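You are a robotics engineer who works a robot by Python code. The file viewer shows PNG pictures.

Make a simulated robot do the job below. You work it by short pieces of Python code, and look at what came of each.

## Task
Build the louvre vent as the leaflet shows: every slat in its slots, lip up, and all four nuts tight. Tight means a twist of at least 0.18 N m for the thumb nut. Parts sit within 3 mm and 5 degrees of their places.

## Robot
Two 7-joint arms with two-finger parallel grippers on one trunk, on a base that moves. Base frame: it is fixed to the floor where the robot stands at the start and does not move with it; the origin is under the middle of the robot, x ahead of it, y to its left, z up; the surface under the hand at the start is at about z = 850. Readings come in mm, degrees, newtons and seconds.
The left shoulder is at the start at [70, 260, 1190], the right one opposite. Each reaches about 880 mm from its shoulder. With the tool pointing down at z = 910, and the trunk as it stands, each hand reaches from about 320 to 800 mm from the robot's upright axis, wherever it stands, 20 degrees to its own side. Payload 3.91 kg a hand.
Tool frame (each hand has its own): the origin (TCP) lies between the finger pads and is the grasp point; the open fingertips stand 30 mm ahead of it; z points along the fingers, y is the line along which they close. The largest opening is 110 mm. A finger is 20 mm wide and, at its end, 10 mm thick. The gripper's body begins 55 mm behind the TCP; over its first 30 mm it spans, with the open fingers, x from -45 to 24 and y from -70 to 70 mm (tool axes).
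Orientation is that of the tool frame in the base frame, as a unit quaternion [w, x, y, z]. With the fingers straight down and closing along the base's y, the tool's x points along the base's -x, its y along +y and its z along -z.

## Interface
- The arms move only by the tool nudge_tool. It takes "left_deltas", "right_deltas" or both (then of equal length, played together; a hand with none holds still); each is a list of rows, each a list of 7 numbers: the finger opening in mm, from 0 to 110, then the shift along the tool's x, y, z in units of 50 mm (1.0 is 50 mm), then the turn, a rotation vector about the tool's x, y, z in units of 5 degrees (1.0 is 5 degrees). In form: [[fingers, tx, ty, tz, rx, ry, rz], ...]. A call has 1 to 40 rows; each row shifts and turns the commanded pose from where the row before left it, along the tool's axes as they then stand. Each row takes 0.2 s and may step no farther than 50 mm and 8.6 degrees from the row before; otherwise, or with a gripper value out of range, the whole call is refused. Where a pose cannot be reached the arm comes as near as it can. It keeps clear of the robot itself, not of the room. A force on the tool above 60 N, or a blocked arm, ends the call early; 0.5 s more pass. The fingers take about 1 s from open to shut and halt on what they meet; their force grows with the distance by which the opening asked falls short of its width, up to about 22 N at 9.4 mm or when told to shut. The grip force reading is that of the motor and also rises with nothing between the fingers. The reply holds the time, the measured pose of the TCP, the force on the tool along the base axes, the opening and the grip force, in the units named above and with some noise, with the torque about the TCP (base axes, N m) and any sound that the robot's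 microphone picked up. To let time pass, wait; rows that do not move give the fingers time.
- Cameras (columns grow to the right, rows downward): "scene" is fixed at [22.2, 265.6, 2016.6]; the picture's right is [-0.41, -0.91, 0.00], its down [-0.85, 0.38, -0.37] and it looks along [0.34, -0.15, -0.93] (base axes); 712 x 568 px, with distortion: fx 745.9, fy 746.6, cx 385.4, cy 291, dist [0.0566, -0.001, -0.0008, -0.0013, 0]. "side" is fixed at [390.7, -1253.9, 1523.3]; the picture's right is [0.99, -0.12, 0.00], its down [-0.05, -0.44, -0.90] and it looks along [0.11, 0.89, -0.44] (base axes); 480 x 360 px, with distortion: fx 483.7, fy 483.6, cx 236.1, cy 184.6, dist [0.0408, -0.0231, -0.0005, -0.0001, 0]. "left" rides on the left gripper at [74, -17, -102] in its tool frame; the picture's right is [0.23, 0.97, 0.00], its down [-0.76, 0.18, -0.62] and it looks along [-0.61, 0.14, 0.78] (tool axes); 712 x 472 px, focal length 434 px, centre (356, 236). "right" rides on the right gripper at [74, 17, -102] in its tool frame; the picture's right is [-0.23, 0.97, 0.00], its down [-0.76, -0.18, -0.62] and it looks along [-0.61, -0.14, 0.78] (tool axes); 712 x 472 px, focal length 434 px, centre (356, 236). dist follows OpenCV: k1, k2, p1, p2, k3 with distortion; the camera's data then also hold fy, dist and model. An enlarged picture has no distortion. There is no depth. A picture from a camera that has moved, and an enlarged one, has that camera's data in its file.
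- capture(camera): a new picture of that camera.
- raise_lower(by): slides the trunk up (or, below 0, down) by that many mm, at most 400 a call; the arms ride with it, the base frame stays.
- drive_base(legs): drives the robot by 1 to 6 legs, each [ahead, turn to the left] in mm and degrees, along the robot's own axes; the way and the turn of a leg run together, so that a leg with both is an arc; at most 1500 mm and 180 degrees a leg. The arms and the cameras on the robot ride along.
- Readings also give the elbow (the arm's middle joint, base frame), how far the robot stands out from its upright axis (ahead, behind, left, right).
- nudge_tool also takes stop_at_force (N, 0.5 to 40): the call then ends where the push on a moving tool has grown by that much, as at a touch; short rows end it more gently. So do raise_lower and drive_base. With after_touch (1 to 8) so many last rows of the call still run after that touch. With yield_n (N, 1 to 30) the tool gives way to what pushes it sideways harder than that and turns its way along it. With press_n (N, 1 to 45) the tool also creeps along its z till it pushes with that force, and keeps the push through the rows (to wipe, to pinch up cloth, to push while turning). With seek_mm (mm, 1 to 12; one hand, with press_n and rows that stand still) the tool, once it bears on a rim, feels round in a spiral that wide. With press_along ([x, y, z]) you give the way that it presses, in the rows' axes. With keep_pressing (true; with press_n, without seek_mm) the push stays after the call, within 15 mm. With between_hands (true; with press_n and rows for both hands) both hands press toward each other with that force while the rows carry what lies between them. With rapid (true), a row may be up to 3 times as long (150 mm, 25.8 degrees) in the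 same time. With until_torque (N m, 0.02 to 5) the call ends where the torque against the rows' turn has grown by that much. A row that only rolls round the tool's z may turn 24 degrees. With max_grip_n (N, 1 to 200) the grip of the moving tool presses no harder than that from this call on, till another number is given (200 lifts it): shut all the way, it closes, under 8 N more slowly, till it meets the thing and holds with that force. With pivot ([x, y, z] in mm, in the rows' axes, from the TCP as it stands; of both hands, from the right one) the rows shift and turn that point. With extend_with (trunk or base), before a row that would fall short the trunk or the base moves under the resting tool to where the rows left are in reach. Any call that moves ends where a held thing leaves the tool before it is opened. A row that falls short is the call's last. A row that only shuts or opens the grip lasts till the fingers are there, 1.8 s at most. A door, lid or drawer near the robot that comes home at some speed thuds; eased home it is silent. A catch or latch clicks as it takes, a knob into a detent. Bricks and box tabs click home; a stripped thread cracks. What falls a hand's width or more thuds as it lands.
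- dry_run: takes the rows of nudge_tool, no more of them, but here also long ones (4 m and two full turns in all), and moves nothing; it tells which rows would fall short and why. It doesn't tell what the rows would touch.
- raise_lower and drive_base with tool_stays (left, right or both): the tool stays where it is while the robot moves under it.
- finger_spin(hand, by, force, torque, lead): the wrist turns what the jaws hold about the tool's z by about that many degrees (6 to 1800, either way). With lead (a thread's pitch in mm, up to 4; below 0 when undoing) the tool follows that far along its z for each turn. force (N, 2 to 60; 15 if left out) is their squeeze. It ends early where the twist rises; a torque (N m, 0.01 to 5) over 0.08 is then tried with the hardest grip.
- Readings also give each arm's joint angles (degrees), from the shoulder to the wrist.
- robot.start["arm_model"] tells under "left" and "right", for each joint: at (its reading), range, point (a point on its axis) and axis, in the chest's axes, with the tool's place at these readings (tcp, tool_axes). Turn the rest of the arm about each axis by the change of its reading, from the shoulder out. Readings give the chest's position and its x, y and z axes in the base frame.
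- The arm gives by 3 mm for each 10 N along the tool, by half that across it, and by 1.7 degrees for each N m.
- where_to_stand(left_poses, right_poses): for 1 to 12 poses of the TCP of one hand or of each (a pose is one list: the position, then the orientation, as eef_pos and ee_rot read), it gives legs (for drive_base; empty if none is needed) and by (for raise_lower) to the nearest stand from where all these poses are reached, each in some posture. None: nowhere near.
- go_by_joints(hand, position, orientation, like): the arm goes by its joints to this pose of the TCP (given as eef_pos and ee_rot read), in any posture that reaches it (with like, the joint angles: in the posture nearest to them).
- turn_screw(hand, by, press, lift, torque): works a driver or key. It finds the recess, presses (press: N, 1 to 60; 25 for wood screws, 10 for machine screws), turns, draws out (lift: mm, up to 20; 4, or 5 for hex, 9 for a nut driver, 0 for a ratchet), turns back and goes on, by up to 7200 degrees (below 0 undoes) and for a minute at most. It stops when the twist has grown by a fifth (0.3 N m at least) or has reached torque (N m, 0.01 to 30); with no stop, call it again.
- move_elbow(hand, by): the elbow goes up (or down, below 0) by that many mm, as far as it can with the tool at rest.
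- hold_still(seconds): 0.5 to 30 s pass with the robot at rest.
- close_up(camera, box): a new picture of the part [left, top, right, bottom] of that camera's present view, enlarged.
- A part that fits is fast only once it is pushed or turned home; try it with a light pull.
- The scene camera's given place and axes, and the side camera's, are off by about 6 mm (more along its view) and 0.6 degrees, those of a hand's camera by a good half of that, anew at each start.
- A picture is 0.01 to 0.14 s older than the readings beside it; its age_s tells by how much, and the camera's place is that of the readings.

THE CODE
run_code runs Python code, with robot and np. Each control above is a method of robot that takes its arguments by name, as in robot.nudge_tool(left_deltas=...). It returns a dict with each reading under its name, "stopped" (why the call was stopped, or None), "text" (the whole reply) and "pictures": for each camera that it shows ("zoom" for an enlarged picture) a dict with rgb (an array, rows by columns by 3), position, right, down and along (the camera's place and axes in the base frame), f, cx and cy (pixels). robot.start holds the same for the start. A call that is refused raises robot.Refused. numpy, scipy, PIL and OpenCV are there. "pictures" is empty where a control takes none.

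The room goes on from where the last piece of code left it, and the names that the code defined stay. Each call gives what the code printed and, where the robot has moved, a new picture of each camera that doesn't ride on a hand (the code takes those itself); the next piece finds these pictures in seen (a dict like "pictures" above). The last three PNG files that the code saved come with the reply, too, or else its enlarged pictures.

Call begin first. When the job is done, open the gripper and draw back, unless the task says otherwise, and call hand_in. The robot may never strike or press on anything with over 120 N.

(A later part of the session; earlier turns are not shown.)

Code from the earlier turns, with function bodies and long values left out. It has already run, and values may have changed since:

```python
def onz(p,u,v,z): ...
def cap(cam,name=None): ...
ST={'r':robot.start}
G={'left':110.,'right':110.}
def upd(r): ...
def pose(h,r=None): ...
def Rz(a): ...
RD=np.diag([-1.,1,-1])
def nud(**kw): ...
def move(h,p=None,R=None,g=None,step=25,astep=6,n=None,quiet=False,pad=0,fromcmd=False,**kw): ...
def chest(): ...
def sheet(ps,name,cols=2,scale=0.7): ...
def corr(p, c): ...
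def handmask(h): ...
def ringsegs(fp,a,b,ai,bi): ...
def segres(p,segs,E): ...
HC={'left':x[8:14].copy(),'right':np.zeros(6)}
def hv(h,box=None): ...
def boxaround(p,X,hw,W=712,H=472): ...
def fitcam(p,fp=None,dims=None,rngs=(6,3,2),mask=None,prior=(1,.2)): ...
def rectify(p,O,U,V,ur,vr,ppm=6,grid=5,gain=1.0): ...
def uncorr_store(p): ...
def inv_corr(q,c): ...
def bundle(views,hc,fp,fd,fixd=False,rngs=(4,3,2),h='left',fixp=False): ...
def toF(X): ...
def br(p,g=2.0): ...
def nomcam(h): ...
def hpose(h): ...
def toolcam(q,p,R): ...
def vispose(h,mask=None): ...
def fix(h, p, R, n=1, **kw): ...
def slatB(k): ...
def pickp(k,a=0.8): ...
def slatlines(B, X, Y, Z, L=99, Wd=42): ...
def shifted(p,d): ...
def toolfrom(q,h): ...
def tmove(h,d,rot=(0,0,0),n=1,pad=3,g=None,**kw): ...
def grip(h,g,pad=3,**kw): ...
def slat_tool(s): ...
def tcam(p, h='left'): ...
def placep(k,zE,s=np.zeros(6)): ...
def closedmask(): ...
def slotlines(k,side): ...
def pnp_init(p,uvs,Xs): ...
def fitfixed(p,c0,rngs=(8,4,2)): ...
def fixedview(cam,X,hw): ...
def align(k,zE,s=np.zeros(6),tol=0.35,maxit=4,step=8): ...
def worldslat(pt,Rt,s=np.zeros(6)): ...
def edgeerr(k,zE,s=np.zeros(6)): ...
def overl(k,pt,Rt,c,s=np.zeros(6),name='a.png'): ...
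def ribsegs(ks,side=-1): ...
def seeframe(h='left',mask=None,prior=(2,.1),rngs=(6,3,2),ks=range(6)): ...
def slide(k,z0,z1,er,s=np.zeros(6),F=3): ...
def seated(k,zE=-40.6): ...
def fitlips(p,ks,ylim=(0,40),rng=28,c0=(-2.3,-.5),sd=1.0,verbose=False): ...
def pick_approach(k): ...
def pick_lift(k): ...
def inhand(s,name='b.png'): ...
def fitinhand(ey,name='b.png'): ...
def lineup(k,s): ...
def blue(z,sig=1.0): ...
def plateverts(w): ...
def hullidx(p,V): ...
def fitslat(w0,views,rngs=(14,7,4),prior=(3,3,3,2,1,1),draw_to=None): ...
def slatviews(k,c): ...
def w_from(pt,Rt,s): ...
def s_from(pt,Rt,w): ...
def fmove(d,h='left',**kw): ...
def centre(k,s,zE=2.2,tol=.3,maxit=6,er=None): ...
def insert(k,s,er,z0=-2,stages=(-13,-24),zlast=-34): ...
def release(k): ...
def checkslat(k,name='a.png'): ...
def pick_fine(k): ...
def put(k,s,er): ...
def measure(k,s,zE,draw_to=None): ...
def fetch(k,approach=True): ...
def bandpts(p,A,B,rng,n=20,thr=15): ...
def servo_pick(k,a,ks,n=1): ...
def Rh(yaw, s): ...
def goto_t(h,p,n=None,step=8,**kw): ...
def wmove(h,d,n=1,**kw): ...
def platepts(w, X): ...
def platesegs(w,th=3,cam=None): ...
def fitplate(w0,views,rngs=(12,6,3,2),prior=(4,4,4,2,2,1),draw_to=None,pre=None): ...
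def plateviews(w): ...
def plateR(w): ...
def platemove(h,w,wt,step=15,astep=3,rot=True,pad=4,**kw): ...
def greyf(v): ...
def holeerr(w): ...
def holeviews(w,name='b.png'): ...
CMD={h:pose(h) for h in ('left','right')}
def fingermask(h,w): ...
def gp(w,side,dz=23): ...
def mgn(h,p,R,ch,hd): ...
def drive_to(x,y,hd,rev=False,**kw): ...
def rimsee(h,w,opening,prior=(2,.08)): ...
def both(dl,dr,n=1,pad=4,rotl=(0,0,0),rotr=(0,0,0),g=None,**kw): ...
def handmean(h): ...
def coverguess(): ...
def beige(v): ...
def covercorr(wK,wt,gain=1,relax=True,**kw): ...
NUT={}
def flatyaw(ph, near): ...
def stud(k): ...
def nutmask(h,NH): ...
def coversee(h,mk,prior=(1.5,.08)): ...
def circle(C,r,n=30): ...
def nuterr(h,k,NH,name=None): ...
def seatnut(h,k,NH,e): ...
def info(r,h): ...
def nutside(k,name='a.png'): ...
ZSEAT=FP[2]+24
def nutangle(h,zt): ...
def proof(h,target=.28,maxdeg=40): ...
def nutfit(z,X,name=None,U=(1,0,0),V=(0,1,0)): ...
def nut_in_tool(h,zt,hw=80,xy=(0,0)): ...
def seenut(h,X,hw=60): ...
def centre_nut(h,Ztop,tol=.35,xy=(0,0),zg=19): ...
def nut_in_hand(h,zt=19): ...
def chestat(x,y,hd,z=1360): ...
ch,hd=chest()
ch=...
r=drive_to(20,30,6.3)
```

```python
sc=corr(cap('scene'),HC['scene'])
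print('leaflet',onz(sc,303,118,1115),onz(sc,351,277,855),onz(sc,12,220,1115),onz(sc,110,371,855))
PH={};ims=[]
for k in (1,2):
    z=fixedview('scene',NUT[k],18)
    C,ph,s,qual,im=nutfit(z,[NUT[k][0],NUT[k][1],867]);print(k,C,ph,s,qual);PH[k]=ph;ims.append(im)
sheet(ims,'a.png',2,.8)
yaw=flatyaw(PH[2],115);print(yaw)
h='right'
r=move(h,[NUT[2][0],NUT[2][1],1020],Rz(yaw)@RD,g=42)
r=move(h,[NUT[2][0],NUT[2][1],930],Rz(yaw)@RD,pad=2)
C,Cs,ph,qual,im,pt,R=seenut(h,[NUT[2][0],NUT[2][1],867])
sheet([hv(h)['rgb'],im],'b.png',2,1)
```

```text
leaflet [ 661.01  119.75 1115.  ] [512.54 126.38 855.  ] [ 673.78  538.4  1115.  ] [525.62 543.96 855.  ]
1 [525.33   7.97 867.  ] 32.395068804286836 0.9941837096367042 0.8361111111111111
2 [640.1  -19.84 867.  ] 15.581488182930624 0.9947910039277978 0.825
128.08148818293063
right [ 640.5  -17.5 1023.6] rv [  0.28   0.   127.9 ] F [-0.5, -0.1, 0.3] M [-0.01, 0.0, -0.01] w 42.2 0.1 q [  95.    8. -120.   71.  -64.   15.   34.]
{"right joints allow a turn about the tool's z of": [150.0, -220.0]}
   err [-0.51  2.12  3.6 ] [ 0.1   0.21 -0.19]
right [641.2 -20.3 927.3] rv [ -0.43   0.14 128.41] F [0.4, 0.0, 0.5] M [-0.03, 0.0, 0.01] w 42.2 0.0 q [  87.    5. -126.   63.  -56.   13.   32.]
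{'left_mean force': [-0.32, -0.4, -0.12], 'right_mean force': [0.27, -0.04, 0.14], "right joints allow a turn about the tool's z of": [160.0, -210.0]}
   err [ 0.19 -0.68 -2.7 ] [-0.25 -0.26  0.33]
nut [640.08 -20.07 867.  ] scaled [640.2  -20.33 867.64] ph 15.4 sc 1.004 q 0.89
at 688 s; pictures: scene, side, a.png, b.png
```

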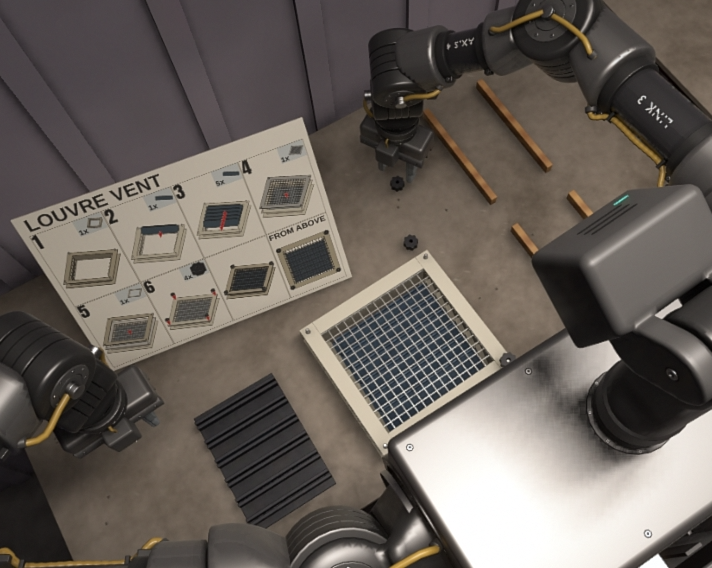

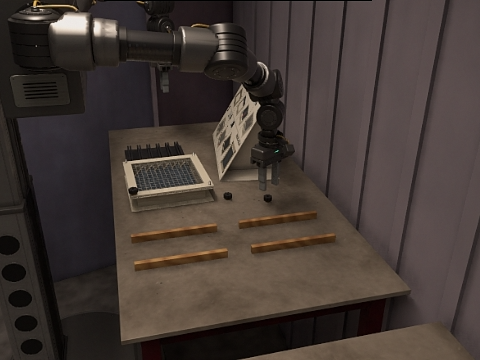

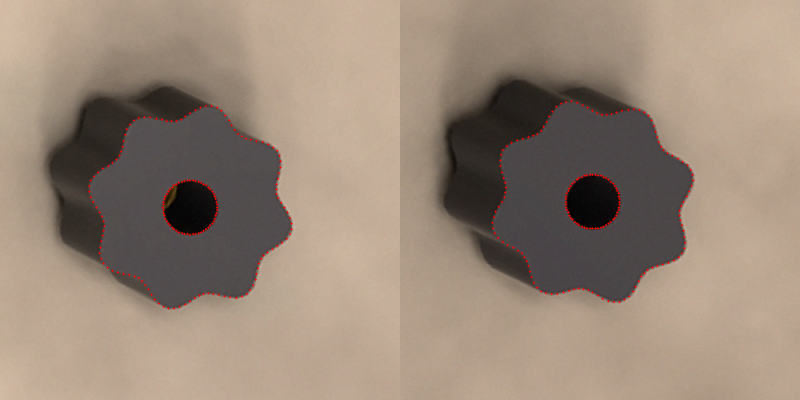

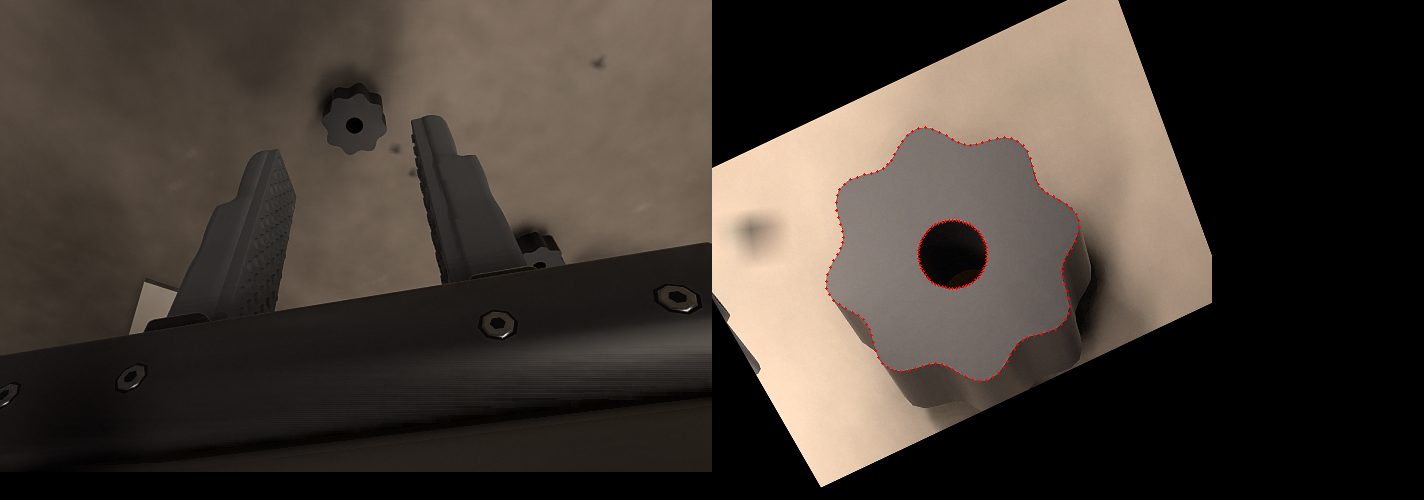

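```python
C,ph,im=centre_nut(h,867.3)
print(handmean(h)[0]);info(ST['r'],h)
sheet([hv(h)['rgb'],im],'b.png',2,1)
assert abs(ph-22.5)<5 and abs(C[0])<.6 and abs(C[1])<1.2
grip(h,29,pad=1);r=grip(h,0,pad=4)
r=tmove(h,[0,0,-15],n=3);info(r,h)
NH,im2=nut_in_hand(h)
sheet([hv(h)['rgb'],im2],'c.png',2,1)
```

```text
nut in tool [-1.33  1.21 59.73] [-1.12  1.26 59.24] 21.9 0.98
nut in tool [ 1.38  2.5  18.73] [ 1.9   2.61 17.8 ] 21.9 0.88
nut in tool [-1.17  0.45 18.19] [-0.72  0.57 17.41] 21.9 0.82
nut in tool [-0.77 -0.78 17.95] [-0.37 -0.67 17.26] 21.9 0.83
nut in tool [-0.63 -0.54 18.5 ] [-0.42 -0.49 18.15] 21.9 0.87
nut in tool [ 0.73 -0.66 18.55] [ 0.44 -0.74 19.07] 22.0 0.84
nut in tool [ 0.3  -0.61 20.34] [ 0.56 -0.54 19.86] 21.9 0.88
[639.7  -19.86 886.78]
right [640.2, -19.7, 887.2] F [-0.25, 0.02, 0.34] M [0.0, 0.0, 0.02] w 42.2 0.0 q7 28.0 | stop: None
grip right 29.1 0.0 [-0.21, -0.09, 0.03] [0.03, 0.02, 0.02] None {}
grip right 24.0 21.8 [0.0, 0.22, -0.1] [-0.01, -0.04, 0.01] None {}
right [640.4, -20.3, 901.4] F [-0.14, 0.08, -0.09] M [-0.04, 0.01, -0.01] w 24.0 21.4 q7 28.7 | stop: None
nut in hand [ 0.68  0.09 18.26] [ 0.7   0.09 18.23] 21.9 0.73
at 700 s; pictures: scene, side, b.png, c.png
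```

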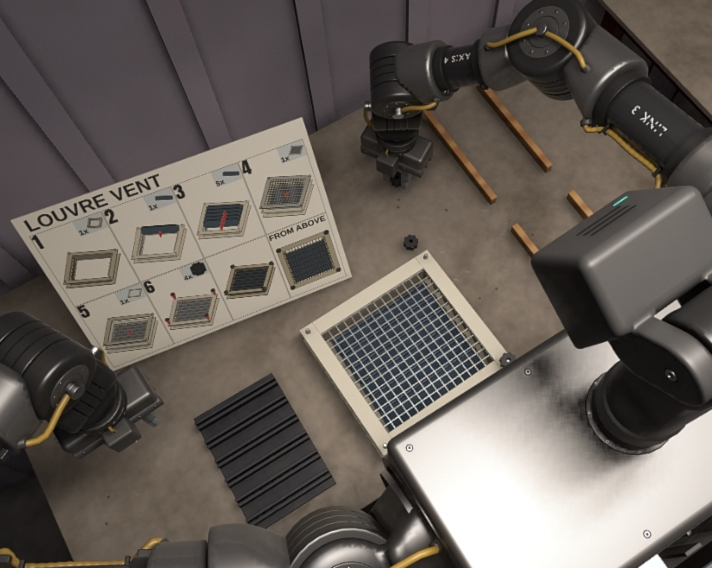

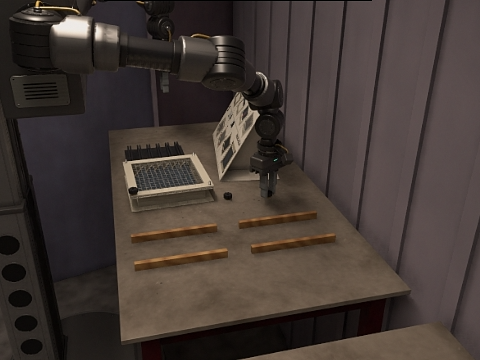

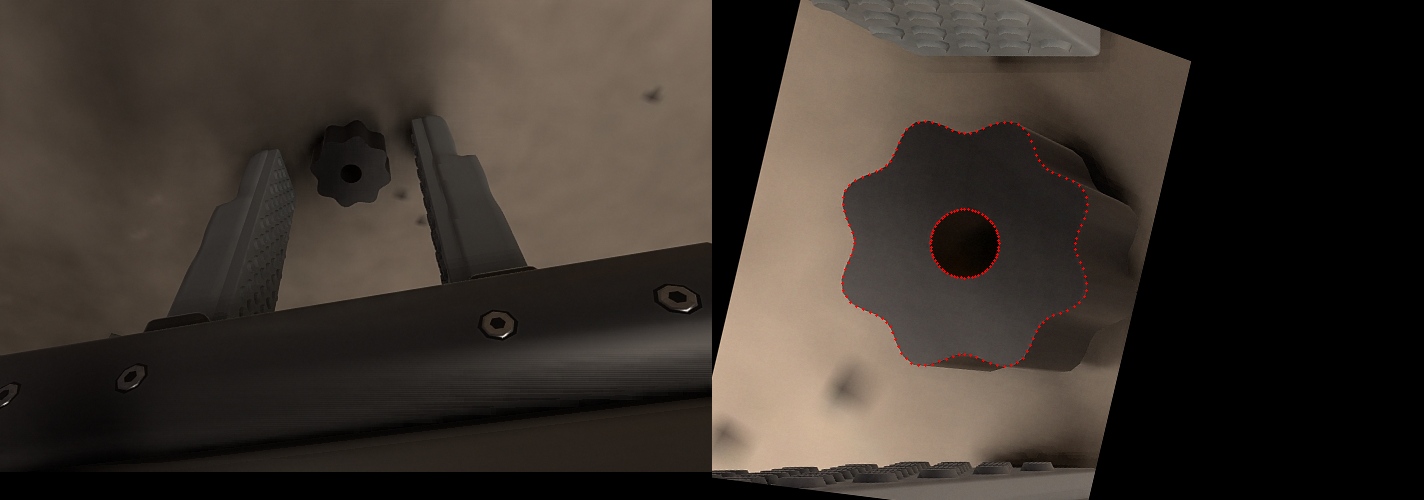

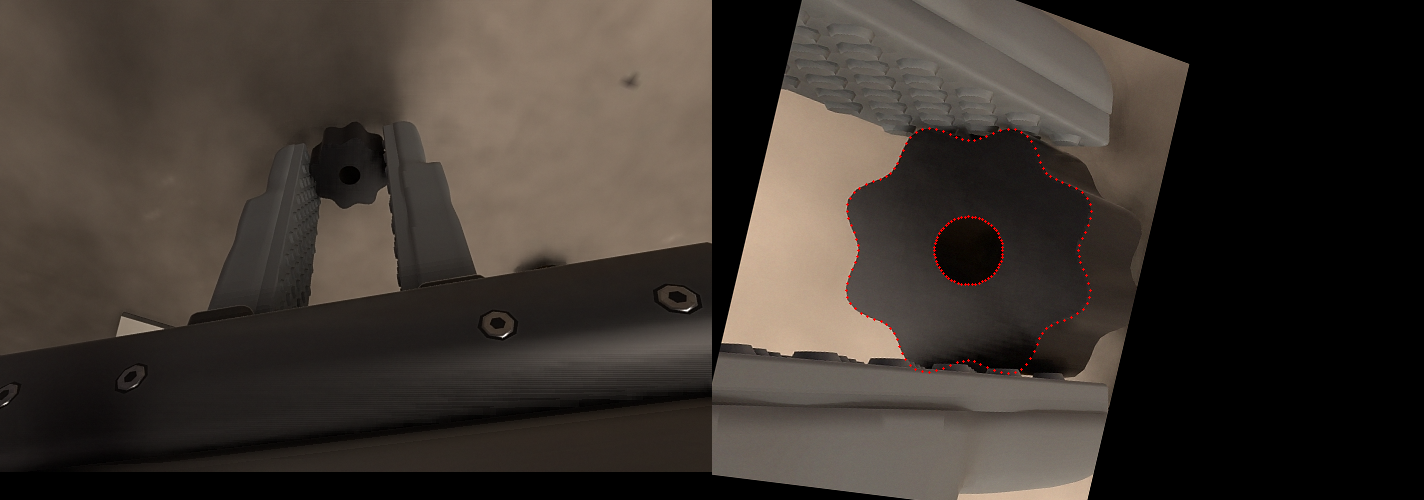

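```python
k='FR';R1=Rz(275)@RD
r=move(h,[625,-30,985],quiet=True)
r=move(h,[540,-30,985],Rz(200)@RD,quiet=True)
r=move(h,stud(k)+[0,0,14]-R1@(NH+[0,0,17]),R1,pad=3)
e=nuterr(h,k,NH,'a.png')
```

```text
right [471.7   7.8 960.3] rv [  0.     0.13 -85.22] F [0.0, 0.6, -0.3] M [0.03, 0.03, 0.02] w 24.0 22.1 q [  95.    6. -127.  105.  -53.   -4.  -81.]
{'left_mean force': [0.03, 0.28, -0.14], 'right_mean force': [0.1, -0.02, -0.21], "right joints allow a turn about the tool's z of": [260.0, -90.0]}
   err [-0.98  2.12 -0.86] [ 0.08  0.08 -0.22]
nut bottom - stud top [ 0.13  2.78 10.13] tilt [-0.18  0.1 ] fit [ 0.51 -1.52  1.37] [ 0  0 52 70 16 13  0  0]
at 707 s; pictures: scene, side, a.png
```

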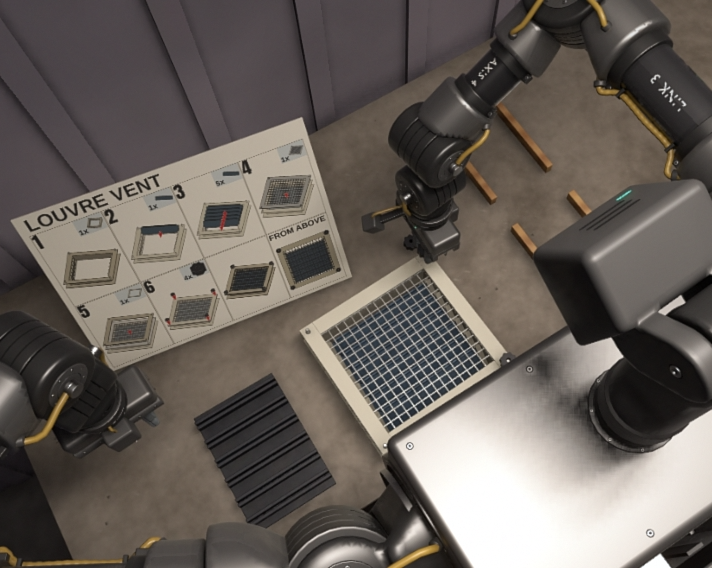

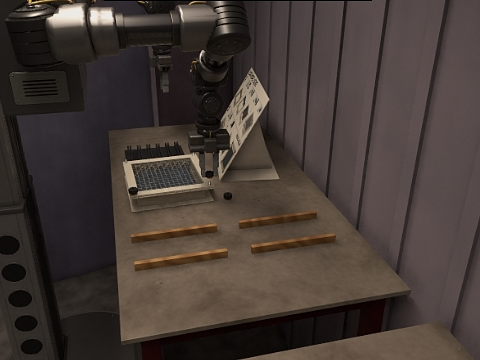

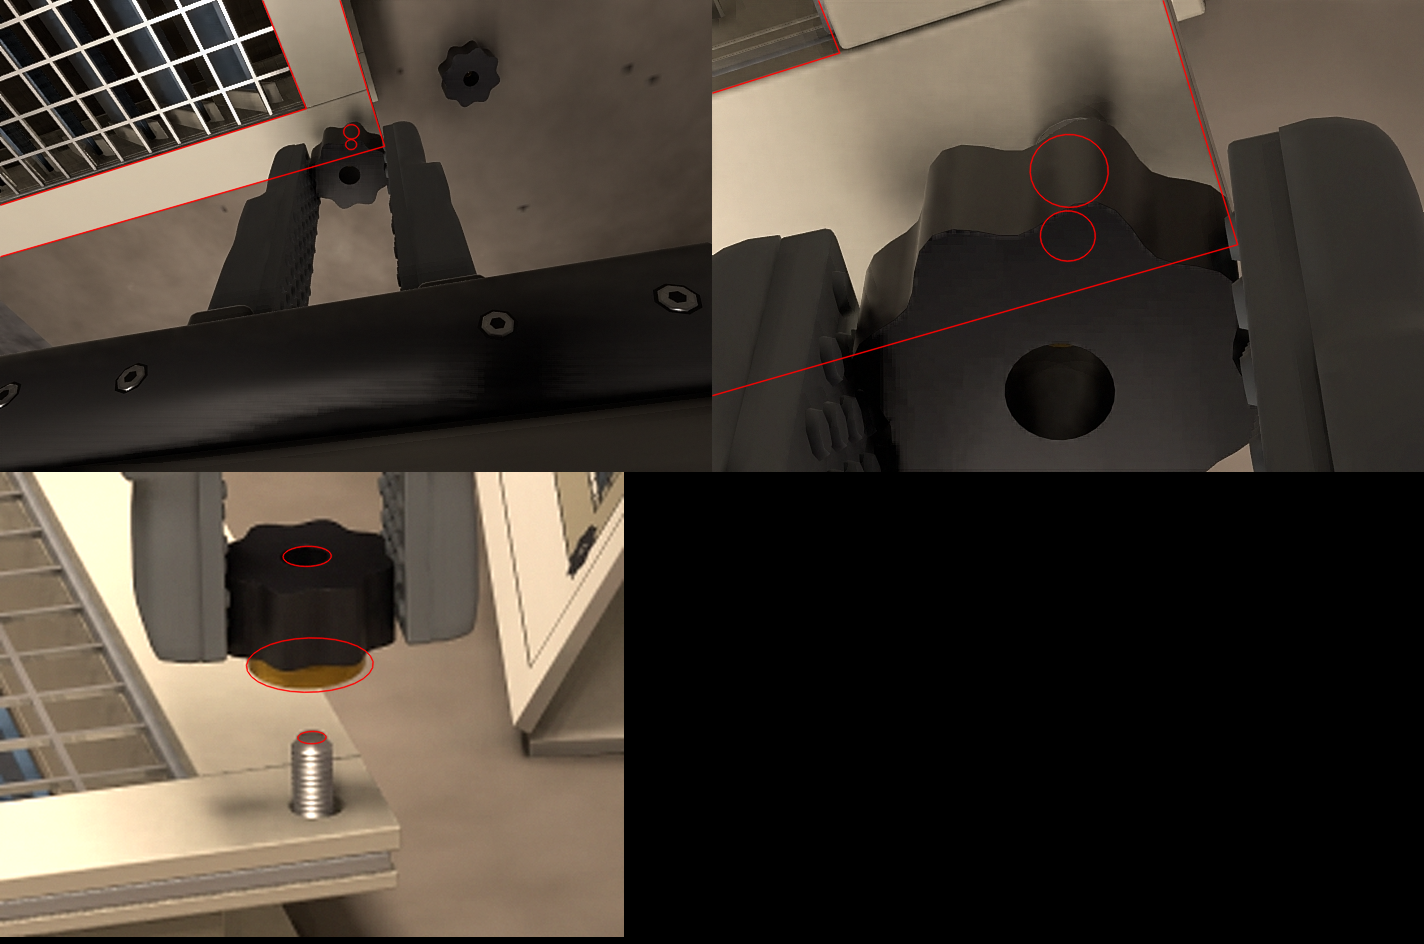

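```python
e=seatnut(h,k,NH,e);info(ST['r'],h)
```

```text
nut bottom - stud top [-0.24 -1.13  3.98] tilt [-0.18  0.13] fit [ 0.   -1.16  0.87] [ 0  0 50 66 15 11  0  0]
nut bottom - stud top [-0.04 -1.04  3.67] tilt [-0.21  0.14] fit [-0.   -1.17  0.93] [ 0  0 50 66 15 12  0  0]
nut bottom - stud top [0.68 0.23 4.34] tilt [-0.16  0.01] fit [ 0.26 -1.58  0.94] [ 0  0 50 66 15 12  0  0]
nut bottom - stud top [-0.41 -0.05  5.16] tilt [-0.23  0.1 ] fit [ 0.32 -0.76  1.81] [ 0  0 51 67 15 12  0  0]
[0.7, -0.1, -0.2] [-0.04, -0.01, 0.0] False
nut bottom - stud top [ 0.12  0.64 -3.99] tilt [-0.18  0.01] fit [ 0.45 -1.14  0.82] [ 0  0 47 63 14 13  0  0]
right [472.6, 5.6, 945.1] F [0.7, -0.1, -0.2] M [-0.04, -0.01, 0.0] w 24.0 21.5 q7 -82.8 | stop: None
at 713 s; pictures: scene, side, a.png
```

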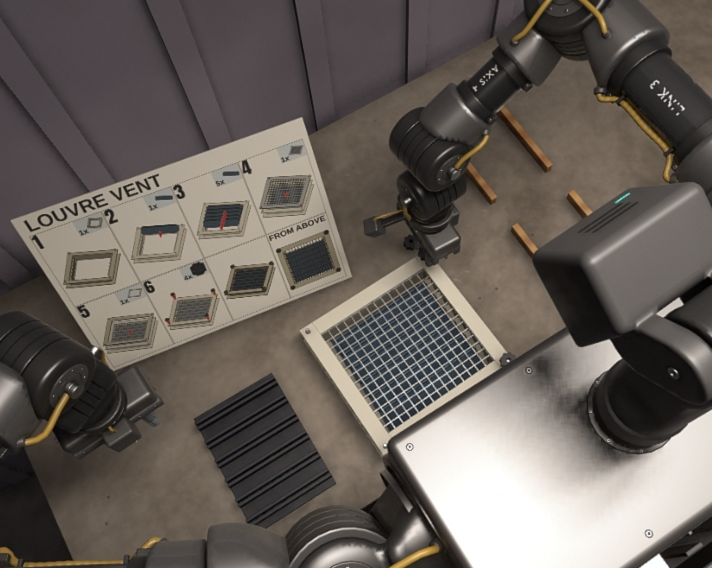

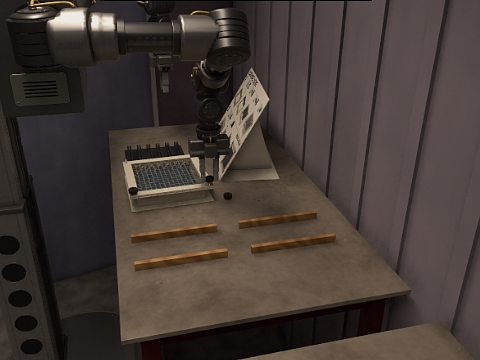

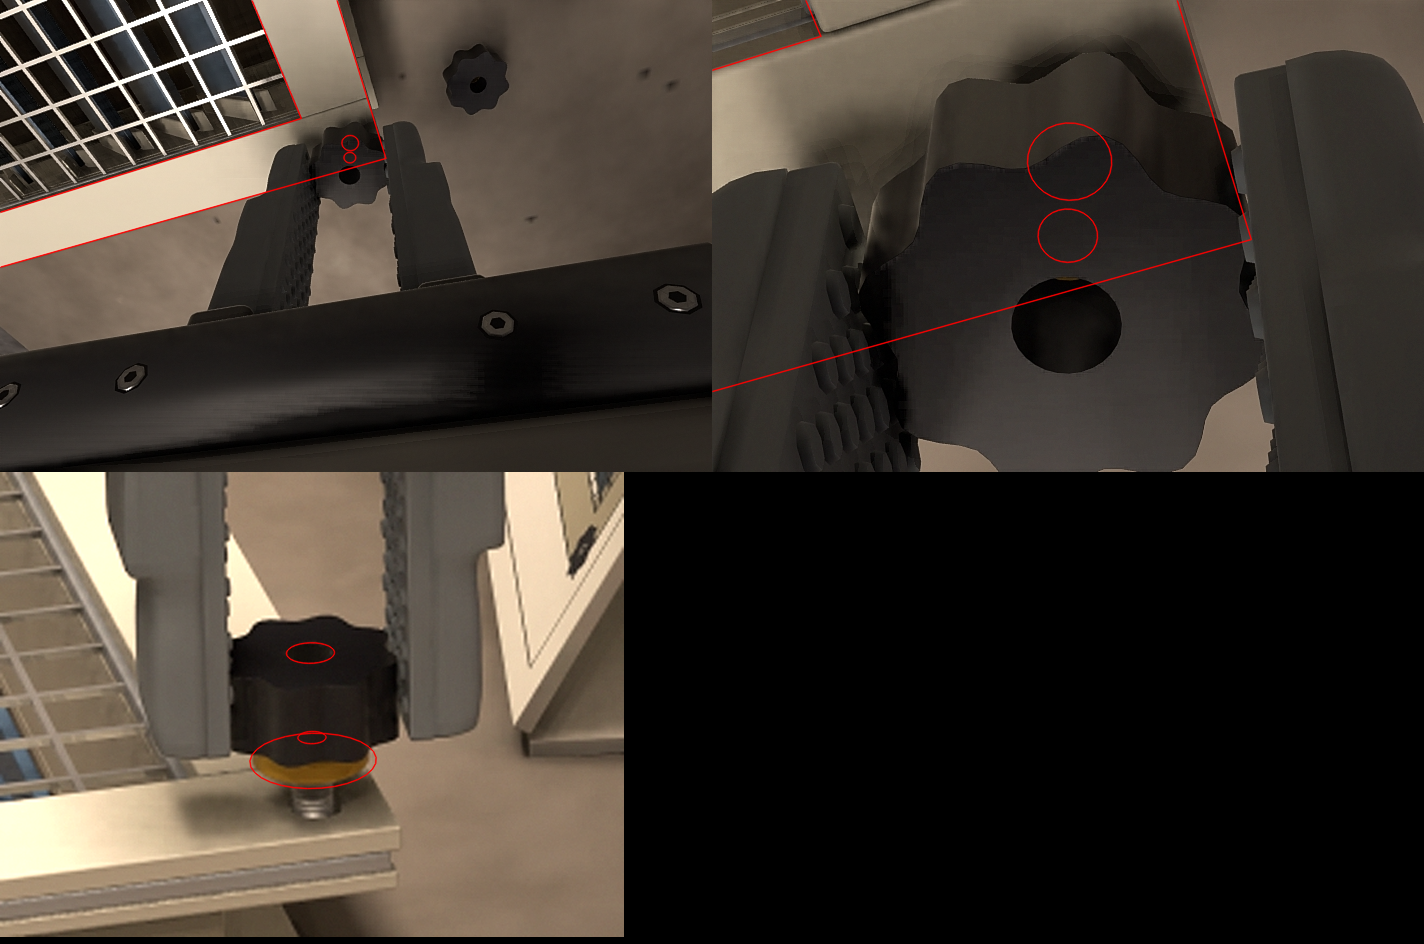

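```python
r=wmove(h,[0,0,-4],n=6,stop_at_force=2.5,pad=0);info(r,h)
r=upd(robot.hold_still(seconds=1));info(r,h)
e=nuterr(h,k,NH)
```

```text
STOPPED stopped in row 4 (right hand): the force on the tool changed by as much as was asked; the commanded pose now lies on the row's line, as far along as the tool got
right [472.2, 4.3, 942.4] F [-0.6, 0.5, -1.0] M [0.0, 0.01, 0.02] w 24.0 21.7 q7 -83.1 | stop: stopped in row 4 (right hand): the force on the tool changed by as much as was asked; the commanded pose now lies on the row's line, as far along as the tool got
    {'stopped in row 4 (right hand)': "the force on the tool changed by as much as was asked; the commanded pose now lies on the row's line, as far along as the tool got"}
right [472.2, 4.3, 942.4] F [-0.13, -0.89, 0.44] M [0.05, -0.05, -0.02] w 24.0 21.8 q7 -83.1 | stop: None
nut bottom - stud top [ 0.27  0.06 -6.75] tilt [-0.15  0.14] fit [-0.24 -1.53  0.54] [ 0  0 46 62 14 13  0  0]
at 715 s; pictures: scene, side
```

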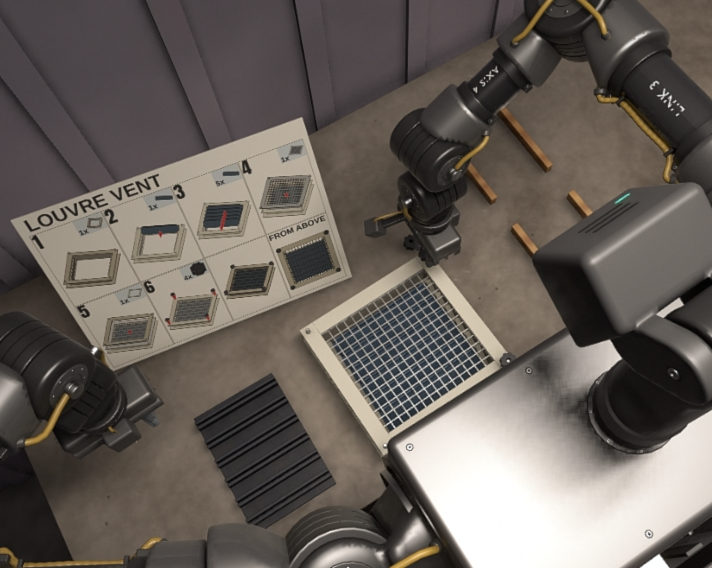

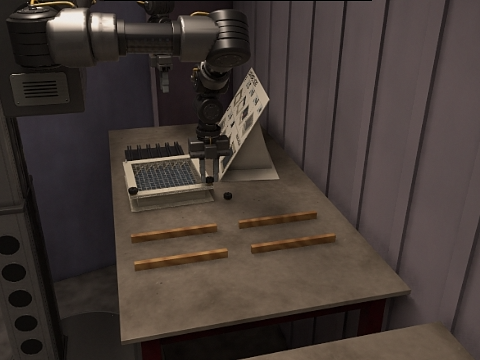

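```python
r=nud(**{h+'_deltas':[[0,0,0,0,0,0,0]]*5},press_n=3);info(r,h)
r=nud(**{h+'_deltas':[[0,0,0,(15/360)/50,0,0,3]]*14+[[0,0,0,0,0,0,0]]*3},until_torque=.15);info(r,h)
CMD[h]=pose(h)
e=nuterr(h,k,NH)
nutside(k)
```

```text
right [472.2, 4.3, 942.3] F [-0.52, -0.86, 2.73] M [-0.02, 0.0, 0.02] w 24.0 21.7 q7 -83.1 | stop: None
right [471.7, 5.6, 941.5] F [0.82, 0.92, 5.49] M [0.09, -0.02, 0.01] w 24.0 22.4 q7 122.6 | stop: None
nut bottom - stud top [ 0.16 -0.01 -6.92] tilt [ 0.22 -0.05] fit [0.16 0.03 1.41] [ 0  0 18 24  0 21  0  0]
at 720 s; pictures: scene, side, a.png
```

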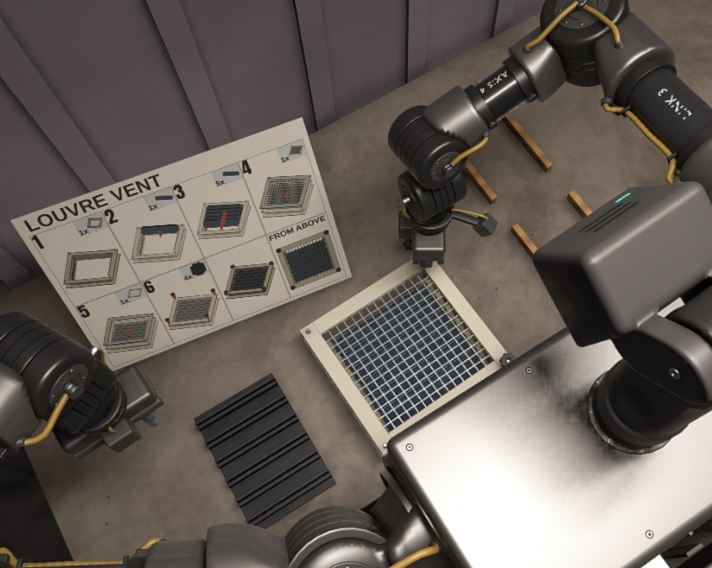

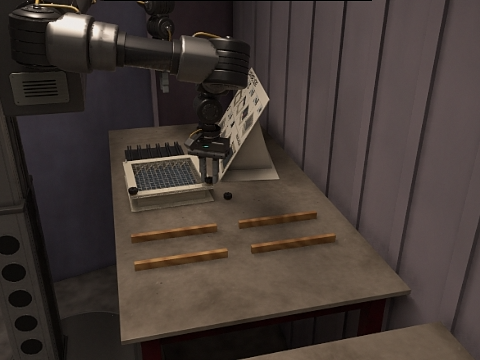

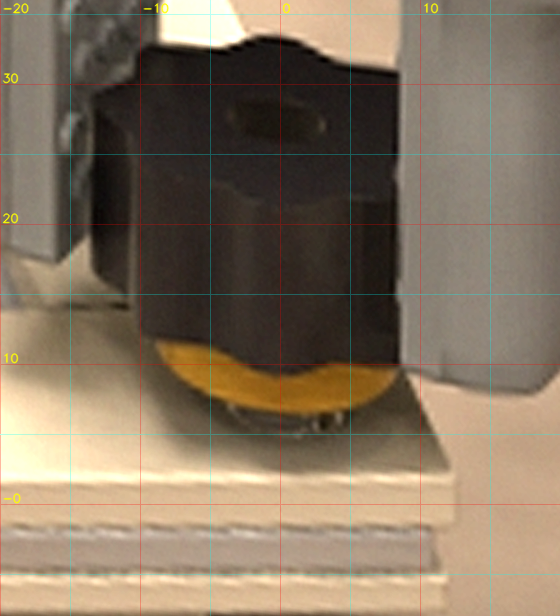

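```python
def spin(h,by=1800,torque=.26,force=15):
    r=upd(robot.finger_spin(hand=h,by=by,force=force,torque=torque,lead=1.0));G[h]=r[h+'_gripper_width'];CMD[h]=pose(h);info(r,h);return r
r=spin(h)
nutside(k)
```

```text
right [471.2, 6.6, 938.9] F [0.07, 0.37, -0.62] M [-0.03, -0.02, 0.02] w 38.6 0.2 q7 149.7 | stop: None
    {'fingers rolled': 1110.0, 'strokes': 7}
at 785 s; pictures: scene, side, a.png
```

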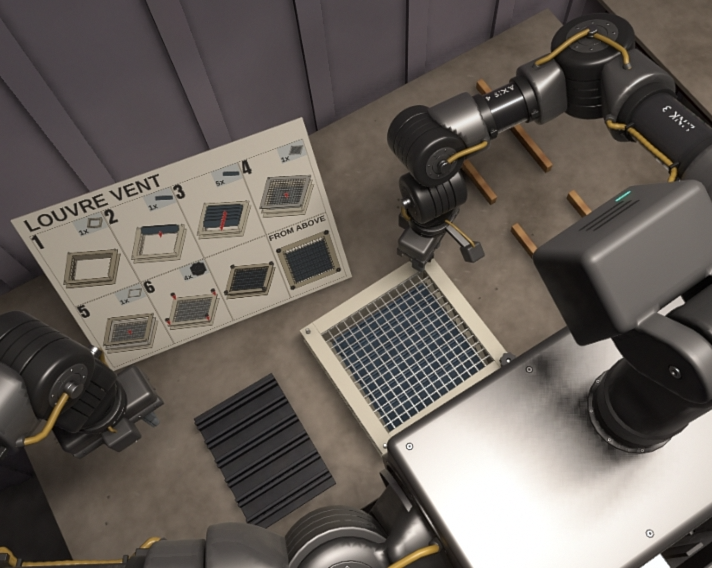

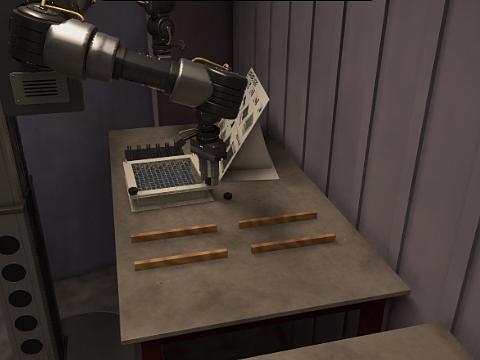

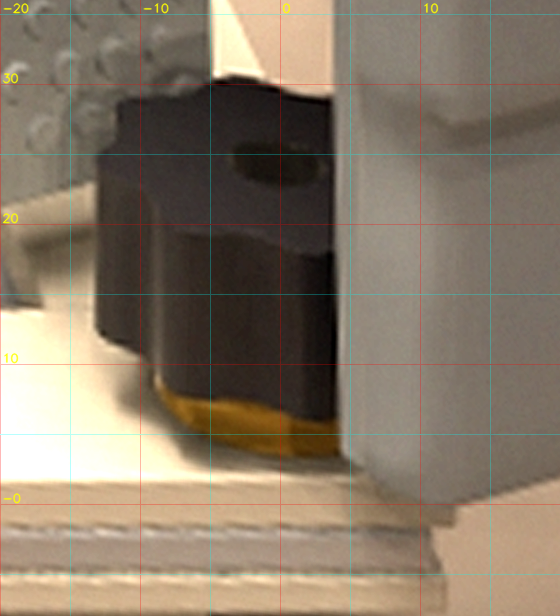

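```python
zt=handmean(h)[0][2]-ZSEAT-.4
C,Cs,ph,qual,im=nut_in_tool(h,zt);print(zt,C,Cs,ph,qual,ST['r'][h+'_joint angles'],ST['r'][h+'_elbow'])
assert qual>.5 and np.hypot(*C[:2])<1.8
r=spin(h,by=720)
im2=nutside(k,None);sheet([im,im2],'a.png',2,1)
print(r['text'])
```

```text
19.66153221164482 [-0.36 -0.4  19.66] [-0.15 -0.34 19.29] 20.321736398387024 0.8055555555555556 [72.1, 13.4, -95.2, 99.8, -83.7, -19.7, 149.7] [485.4, -227.5, 1237.6]
right [471.7, 6.6, 938.6] F [-0.11, -0.15, 0.17] M [-0.01, -0.02, -0.03] w 38.6 0.2 q7 115.0 | stop: the twist at the wrist rose to the torque asked for
    {'fingers rolled': 139.0, 'strokes': 3}
time: 809.0
left_eef_pos: [348.8, 486.8, 1081.6]
left_ee_rot: [-0.001, 0.995, 0.098, -0.001]
left_contact_force: [0.4, -0.1, 0.0]
left_mean force: [0.08, 0.04, -0.03]
left_moment: [0.0, -0.01, -0.01]
left_gripper_width: 35.6
left_finger_force: 0.1
left_joint angles: [111.0, 64.3, -120.6, 128.8, -75.4, -0.2, -24.3]
left_elbow: [192.7, 650.1, 1410.0]
right_eef_pos: [471.7, 6.6, 938.6]
right_ee_rot: [0.004, -0.561, 0.828, -0.002]
right_contact_force: [-0.3, 0.0, -0.3]
right_mean force: [-0.11, -0.15, 0.17]
right_moment: [-0.01, -0.02, -0.03]
right_gripper_width: 38.6
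right_finger_force: 0.2
right_joint angles: [72.3, 13.4, -95.4, 99.5, -83.3, -19.2, 115.0]
right_elbow: [485.4, -227.5, 1237.6]
trunk travel left (down, up): [-865.0, 75.0]
robot x, y, heading: [22.5, 34.4, 7.6]
stands out: [520.0, 284.0, 666.0, 375.0]
chest position: [23.3, 34.6, 1355.2]
chest axes: [[0.9912, 0.1324, -0.0002], [-0.1324, 0.9912, -0.0002], [0.0001, 0.0002, 1.0]]
fingers rolled: 139.0
strokes: 3
stopped: the twist at the wrist rose to the torque asked for
at 809 s; pictures: scene, side, a.png
```

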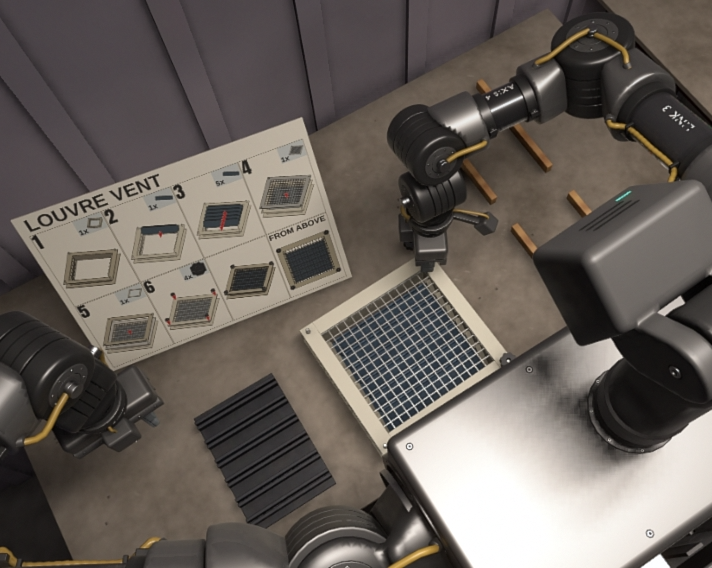

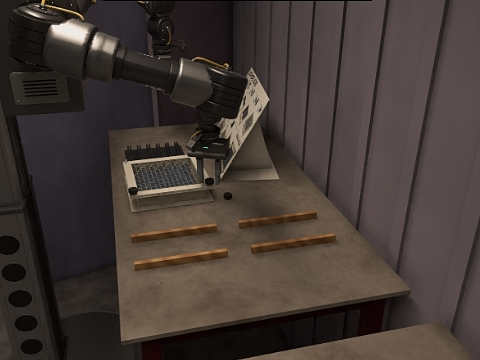

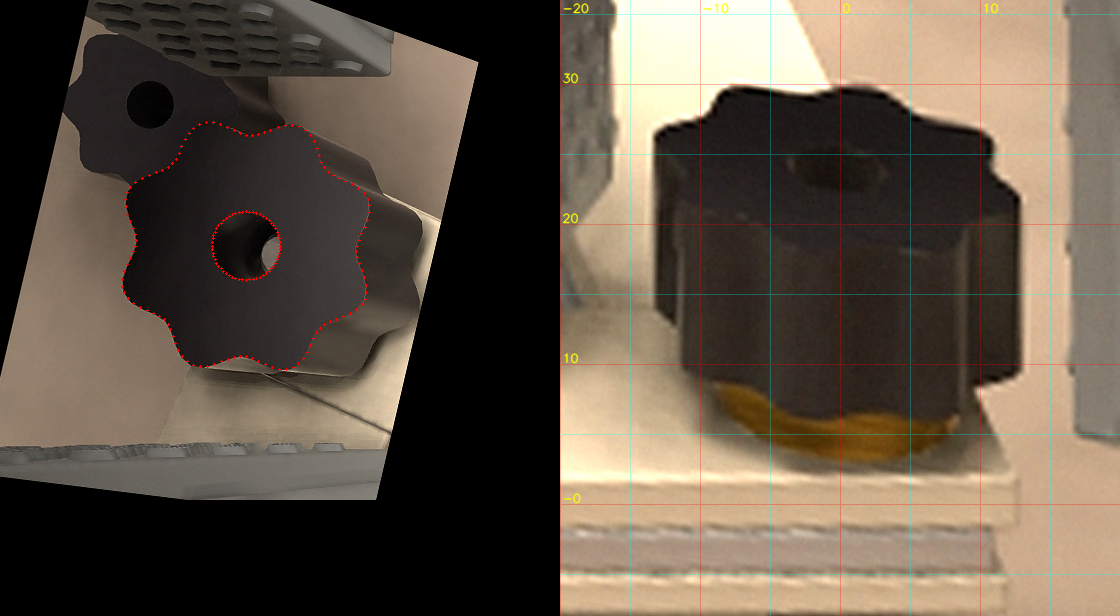

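```python
def nutangle(h,zt):
    C,Cs,ph,qual,im=nut_in_tool(h,zt);R=hpose(h)[1]
    d=R@np.array([np.cos(np.radians(ph)),-np.sin(np.radians(ph)),0]);return C,Cs,ph,np.degrees(np.arctan2(d[1],d[0]))%45,qual,im
def meanFM(h,n=3):
    rs=[upd(robot.hold_still(seconds=.5)) for i in range(n)]
    return np.mean([r[h+'_mean force'] for r in rs],0),np.mean([r[h+'_moment'] for r in rs],0)
def square_on(h,zg=19):
    zt=handmean(h)[0][2]-ZSEAT
    C,Cs,ph,a0,qual,im=nutangle(h,zt);print('start',C,Cs,round(ph,1),round(a0,1),round(qual,2))
    assert qual>.55 and np.hypot(*C[:2])<3 and np.abs(C-Cs).max()<3
    rot=-(ph-22.5)
    if abs(rot)>2: tmove(h,[0,0,0],rot=(0,0,rot),n=max(1,int(np.ceil(abs(rot)/8))))
    for i in range(6):
        zt=handmean(h)[0][2]-ZSEAT
        C,Cs,ph,a1,qual,im=nutangle(h,zt);print('  set',C,Cs,round(ph,1),round(a1,1),round(qual,2))
        assert qual>.55 and np.hypot(*C[:2])<3.5 and np.abs(C-Cs).max()<3
        if abs(Cs[0])<.9 and abs(Cs[1])<.5 and abs(zt-zg)<1.5: break
        tmove(h,(np.r_[Cs[:2],zt]-[0,0,zg])*.8)
    assert abs(Cs[0])<1.5 and abs(Cs[1])<.9 and abs(ph-22.5)<4
    return a1,zt,im
def proof(h,target=.27,maxdeg=20):
    a0,zt,im=square_on(h)
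    F0,M0=meanFM(h,4);print('zero',F0,M0)
    grip(h,29,pad=1);r=grip(h,0,pad=4);Ms=[]
    assert np.hypot(*r[h+'_mean force'][:2])<5.5,'side force'
    for i in range(maxdeg):
        r=tmove(h,[0,0,0],rot=(0,0,1.0),pad=2);m=r[h+'_moment'][2];F=np.array(r[h+'_mean force'])
        if m>.15: F,M=meanFM(h,4);m=M[2]
        Ms.append((round(float(m-M0[2]),2),round(float(np.hypot(*F[:2])),1)))
        if m-M0[2]>=target or r[h+'_gripper_width']>25.3 or np.hypot(*F[:2])>6: break
    print('Mz,Fxy',Ms,'w',r[h+'_gripper_width'],{k:v for k,v in r.items() if 'sound' in k})
    grip(h,38,pad=2)
    C,Cs,ph,a3,qual,im3=nutangle(h,zt);print('after',C,round(ph,1),round(a3,1),round(qual,2),'nut turned cw by',round((a0-a3+22.5)%45-22.5,1))
    return [im,im3]
sheet(proof(h),'a.png',2,.8)
```

```text
start [-0.39 -0.17 20.42] [ 0.26 -0.   19.26] 7.8 31.2 0.87
  set [-0.22  0.4  19.86] [ 0.27  0.52 19.01] 22.7 31.2 0.86
  set [-1.06 -0.77 19.33] [-0.45 -0.61 18.28] 22.6 31.3 0.9
  set [-0.6   0.34 18.26] [-0.08  0.47 17.35] 22.6 31.3 0.89
zero [-0.14  0.16  0.01] [ 0.   -0.01  0.01]
grip right 29.1 0.0 [0.15, -0.12, 0.31] [0.0, 0.01, -0.01] None {}
grip right 24.3 22.0 [-0.25, -0.15, 0.16] [0.01, 0.03, 0.02] None {}
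Mz,Fxy [(0.09, 0.6), (0.09, 2.7), (0.09, 3.3), (0.14, 3.4), (0.09, 3.1), (0.14, 3.3), (0.1, 3.2), (0.08, 3.4), (0.08, 3.1), (0.13, 2.7), (0.14, 0.4), (0.14, 1.1), (0.04, 0.5), (0.06, 2.9), (0.08, 3.5), (0.06, 3.4), (0.05, 2.5), (0.09, 2.5), (0.08, 2.6), (0.02, 2.5)] w 23.7 {}
grip right 37.4 0.0 [0.49, 0.04, 0.01] [-0.01, -0.02, 0.02] None {}
after [ 0.15 -0.01 18.26] 39.7 28.4 0.83 nut turned cw by 2.9
at 846 s; pictures: scene, side, a.png
```

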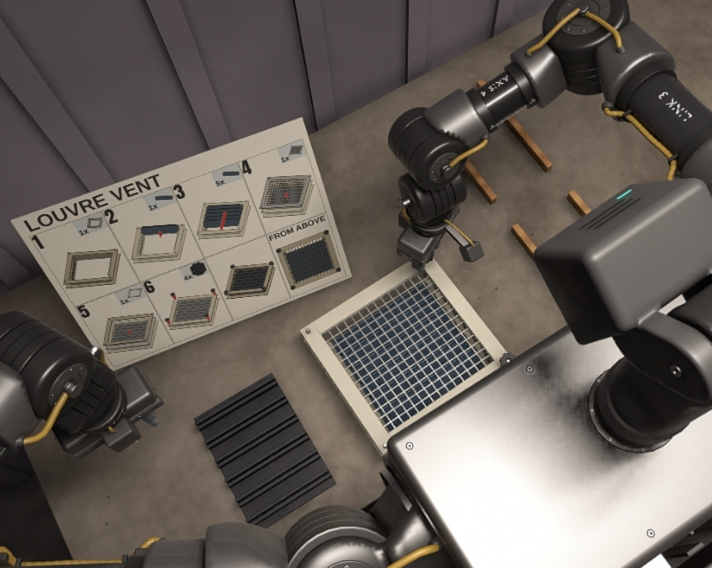

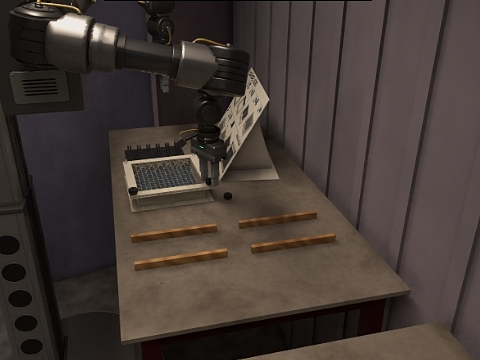

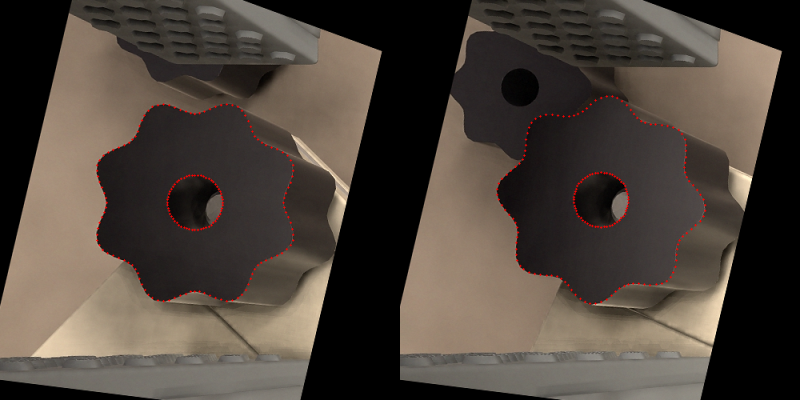

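```python
r=tmove(h,[0,0,0],rot=(0,0,-107),n=6);info(r,h)
a0,zt,im=square_on(h,zg=18.5)
F0,M0=meanFM(h,3);print('zero',F0,M0)
grip(h,29,pad=1);r=grip(h,0,pad=4)
q0=r[h+'_joint angles'][6];t0=r['time']
r=nud(**{h+'_deltas':[[0,0,0,0,0,0,.8]]*10},until_torque=.28);info(r,h);print('turned',r[h+'_joint angles'][6]-q0,r['time']-t0)
for i in range(3):
    r=upd(robot.hold_still(seconds=.5));print(r['time'],r[h+'_moment'],r[h+'_mean force'],r[h+'_gripper_width'])
grip(h,38,pad=2);CMD[h]=pose(h)
C,Cs,ph,a3,qual,im3=nutangle(h,zt);print('after',C,round(ph,1),round(a3,1),round(qual,2),'nut turned cw by',round((a0-a3+22.5)%45-22.5,1))
```

```text
right [471.6, 7.0, 938.7] F [-0.11, -0.06, -0.12] M [0.01, 0.01, 0.0] w 37.4 0.1 q7 49.2 | stop: None
start [-0.61  0.17 20.08] [ 0.4   0.43 18.3 ] 22.5 28.1 0.72
  set [-0.61  0.18 20.08] [ 0.4   0.43 18.3 ] 22.5 28.1 0.74
  set [-0.54 -0.16 17.54] [ 0.34  0.07 16.04] 22.5 28.1 0.71
zero [-0.1  -0.11  0.34] [ 0.01  0.   -0.01]
grip right 28.3 0.0 [-0.01, -0.06, -0.15] [0.01, 0.01, 0.0] None {}
grip right 23.6 21.6 [-0.59, -0.51, 0.11] [0.07, -0.04, 0.01] None {}
right [472.5, 5.8, 936.0] F [0.1, 1.7, 0.2] M [0.0, -0.01, -0.16] w 23.1 22.0 q7 54.9 | stop: stopped in row 3 (right hand): the torque grew by the amount asked; the commanded pose is now the measured one
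    {'stopped in row 3 (right hand)': 'the torque grew by the amount asked; the commanded pose is now the measured one'}
turned 5.799999999999997 1.1000000000000227
854.4 [0.05, -0.03, -0.15] [0.35, 2.39, -0.03] 23.1
854.9 [0.03, 0.0, -0.14] [0.63, 2.53, 0.61] 23.1
855.4 [0.06, -0.05, -0.04] [0.54, 2.61, 0.25] 23.1
grip right 38.4 0.0 [0.37, 0.66, 0.12] [0.02, -0.01, 0.01] None {}
after [-1.24 -1.   17.54] 26.0 25.4 0.87 nut turned cw by 2.7
at 856 s; pictures: scene, side, 1405_zoom.png, 1409_zoom.png, 1421_zoom.png
```

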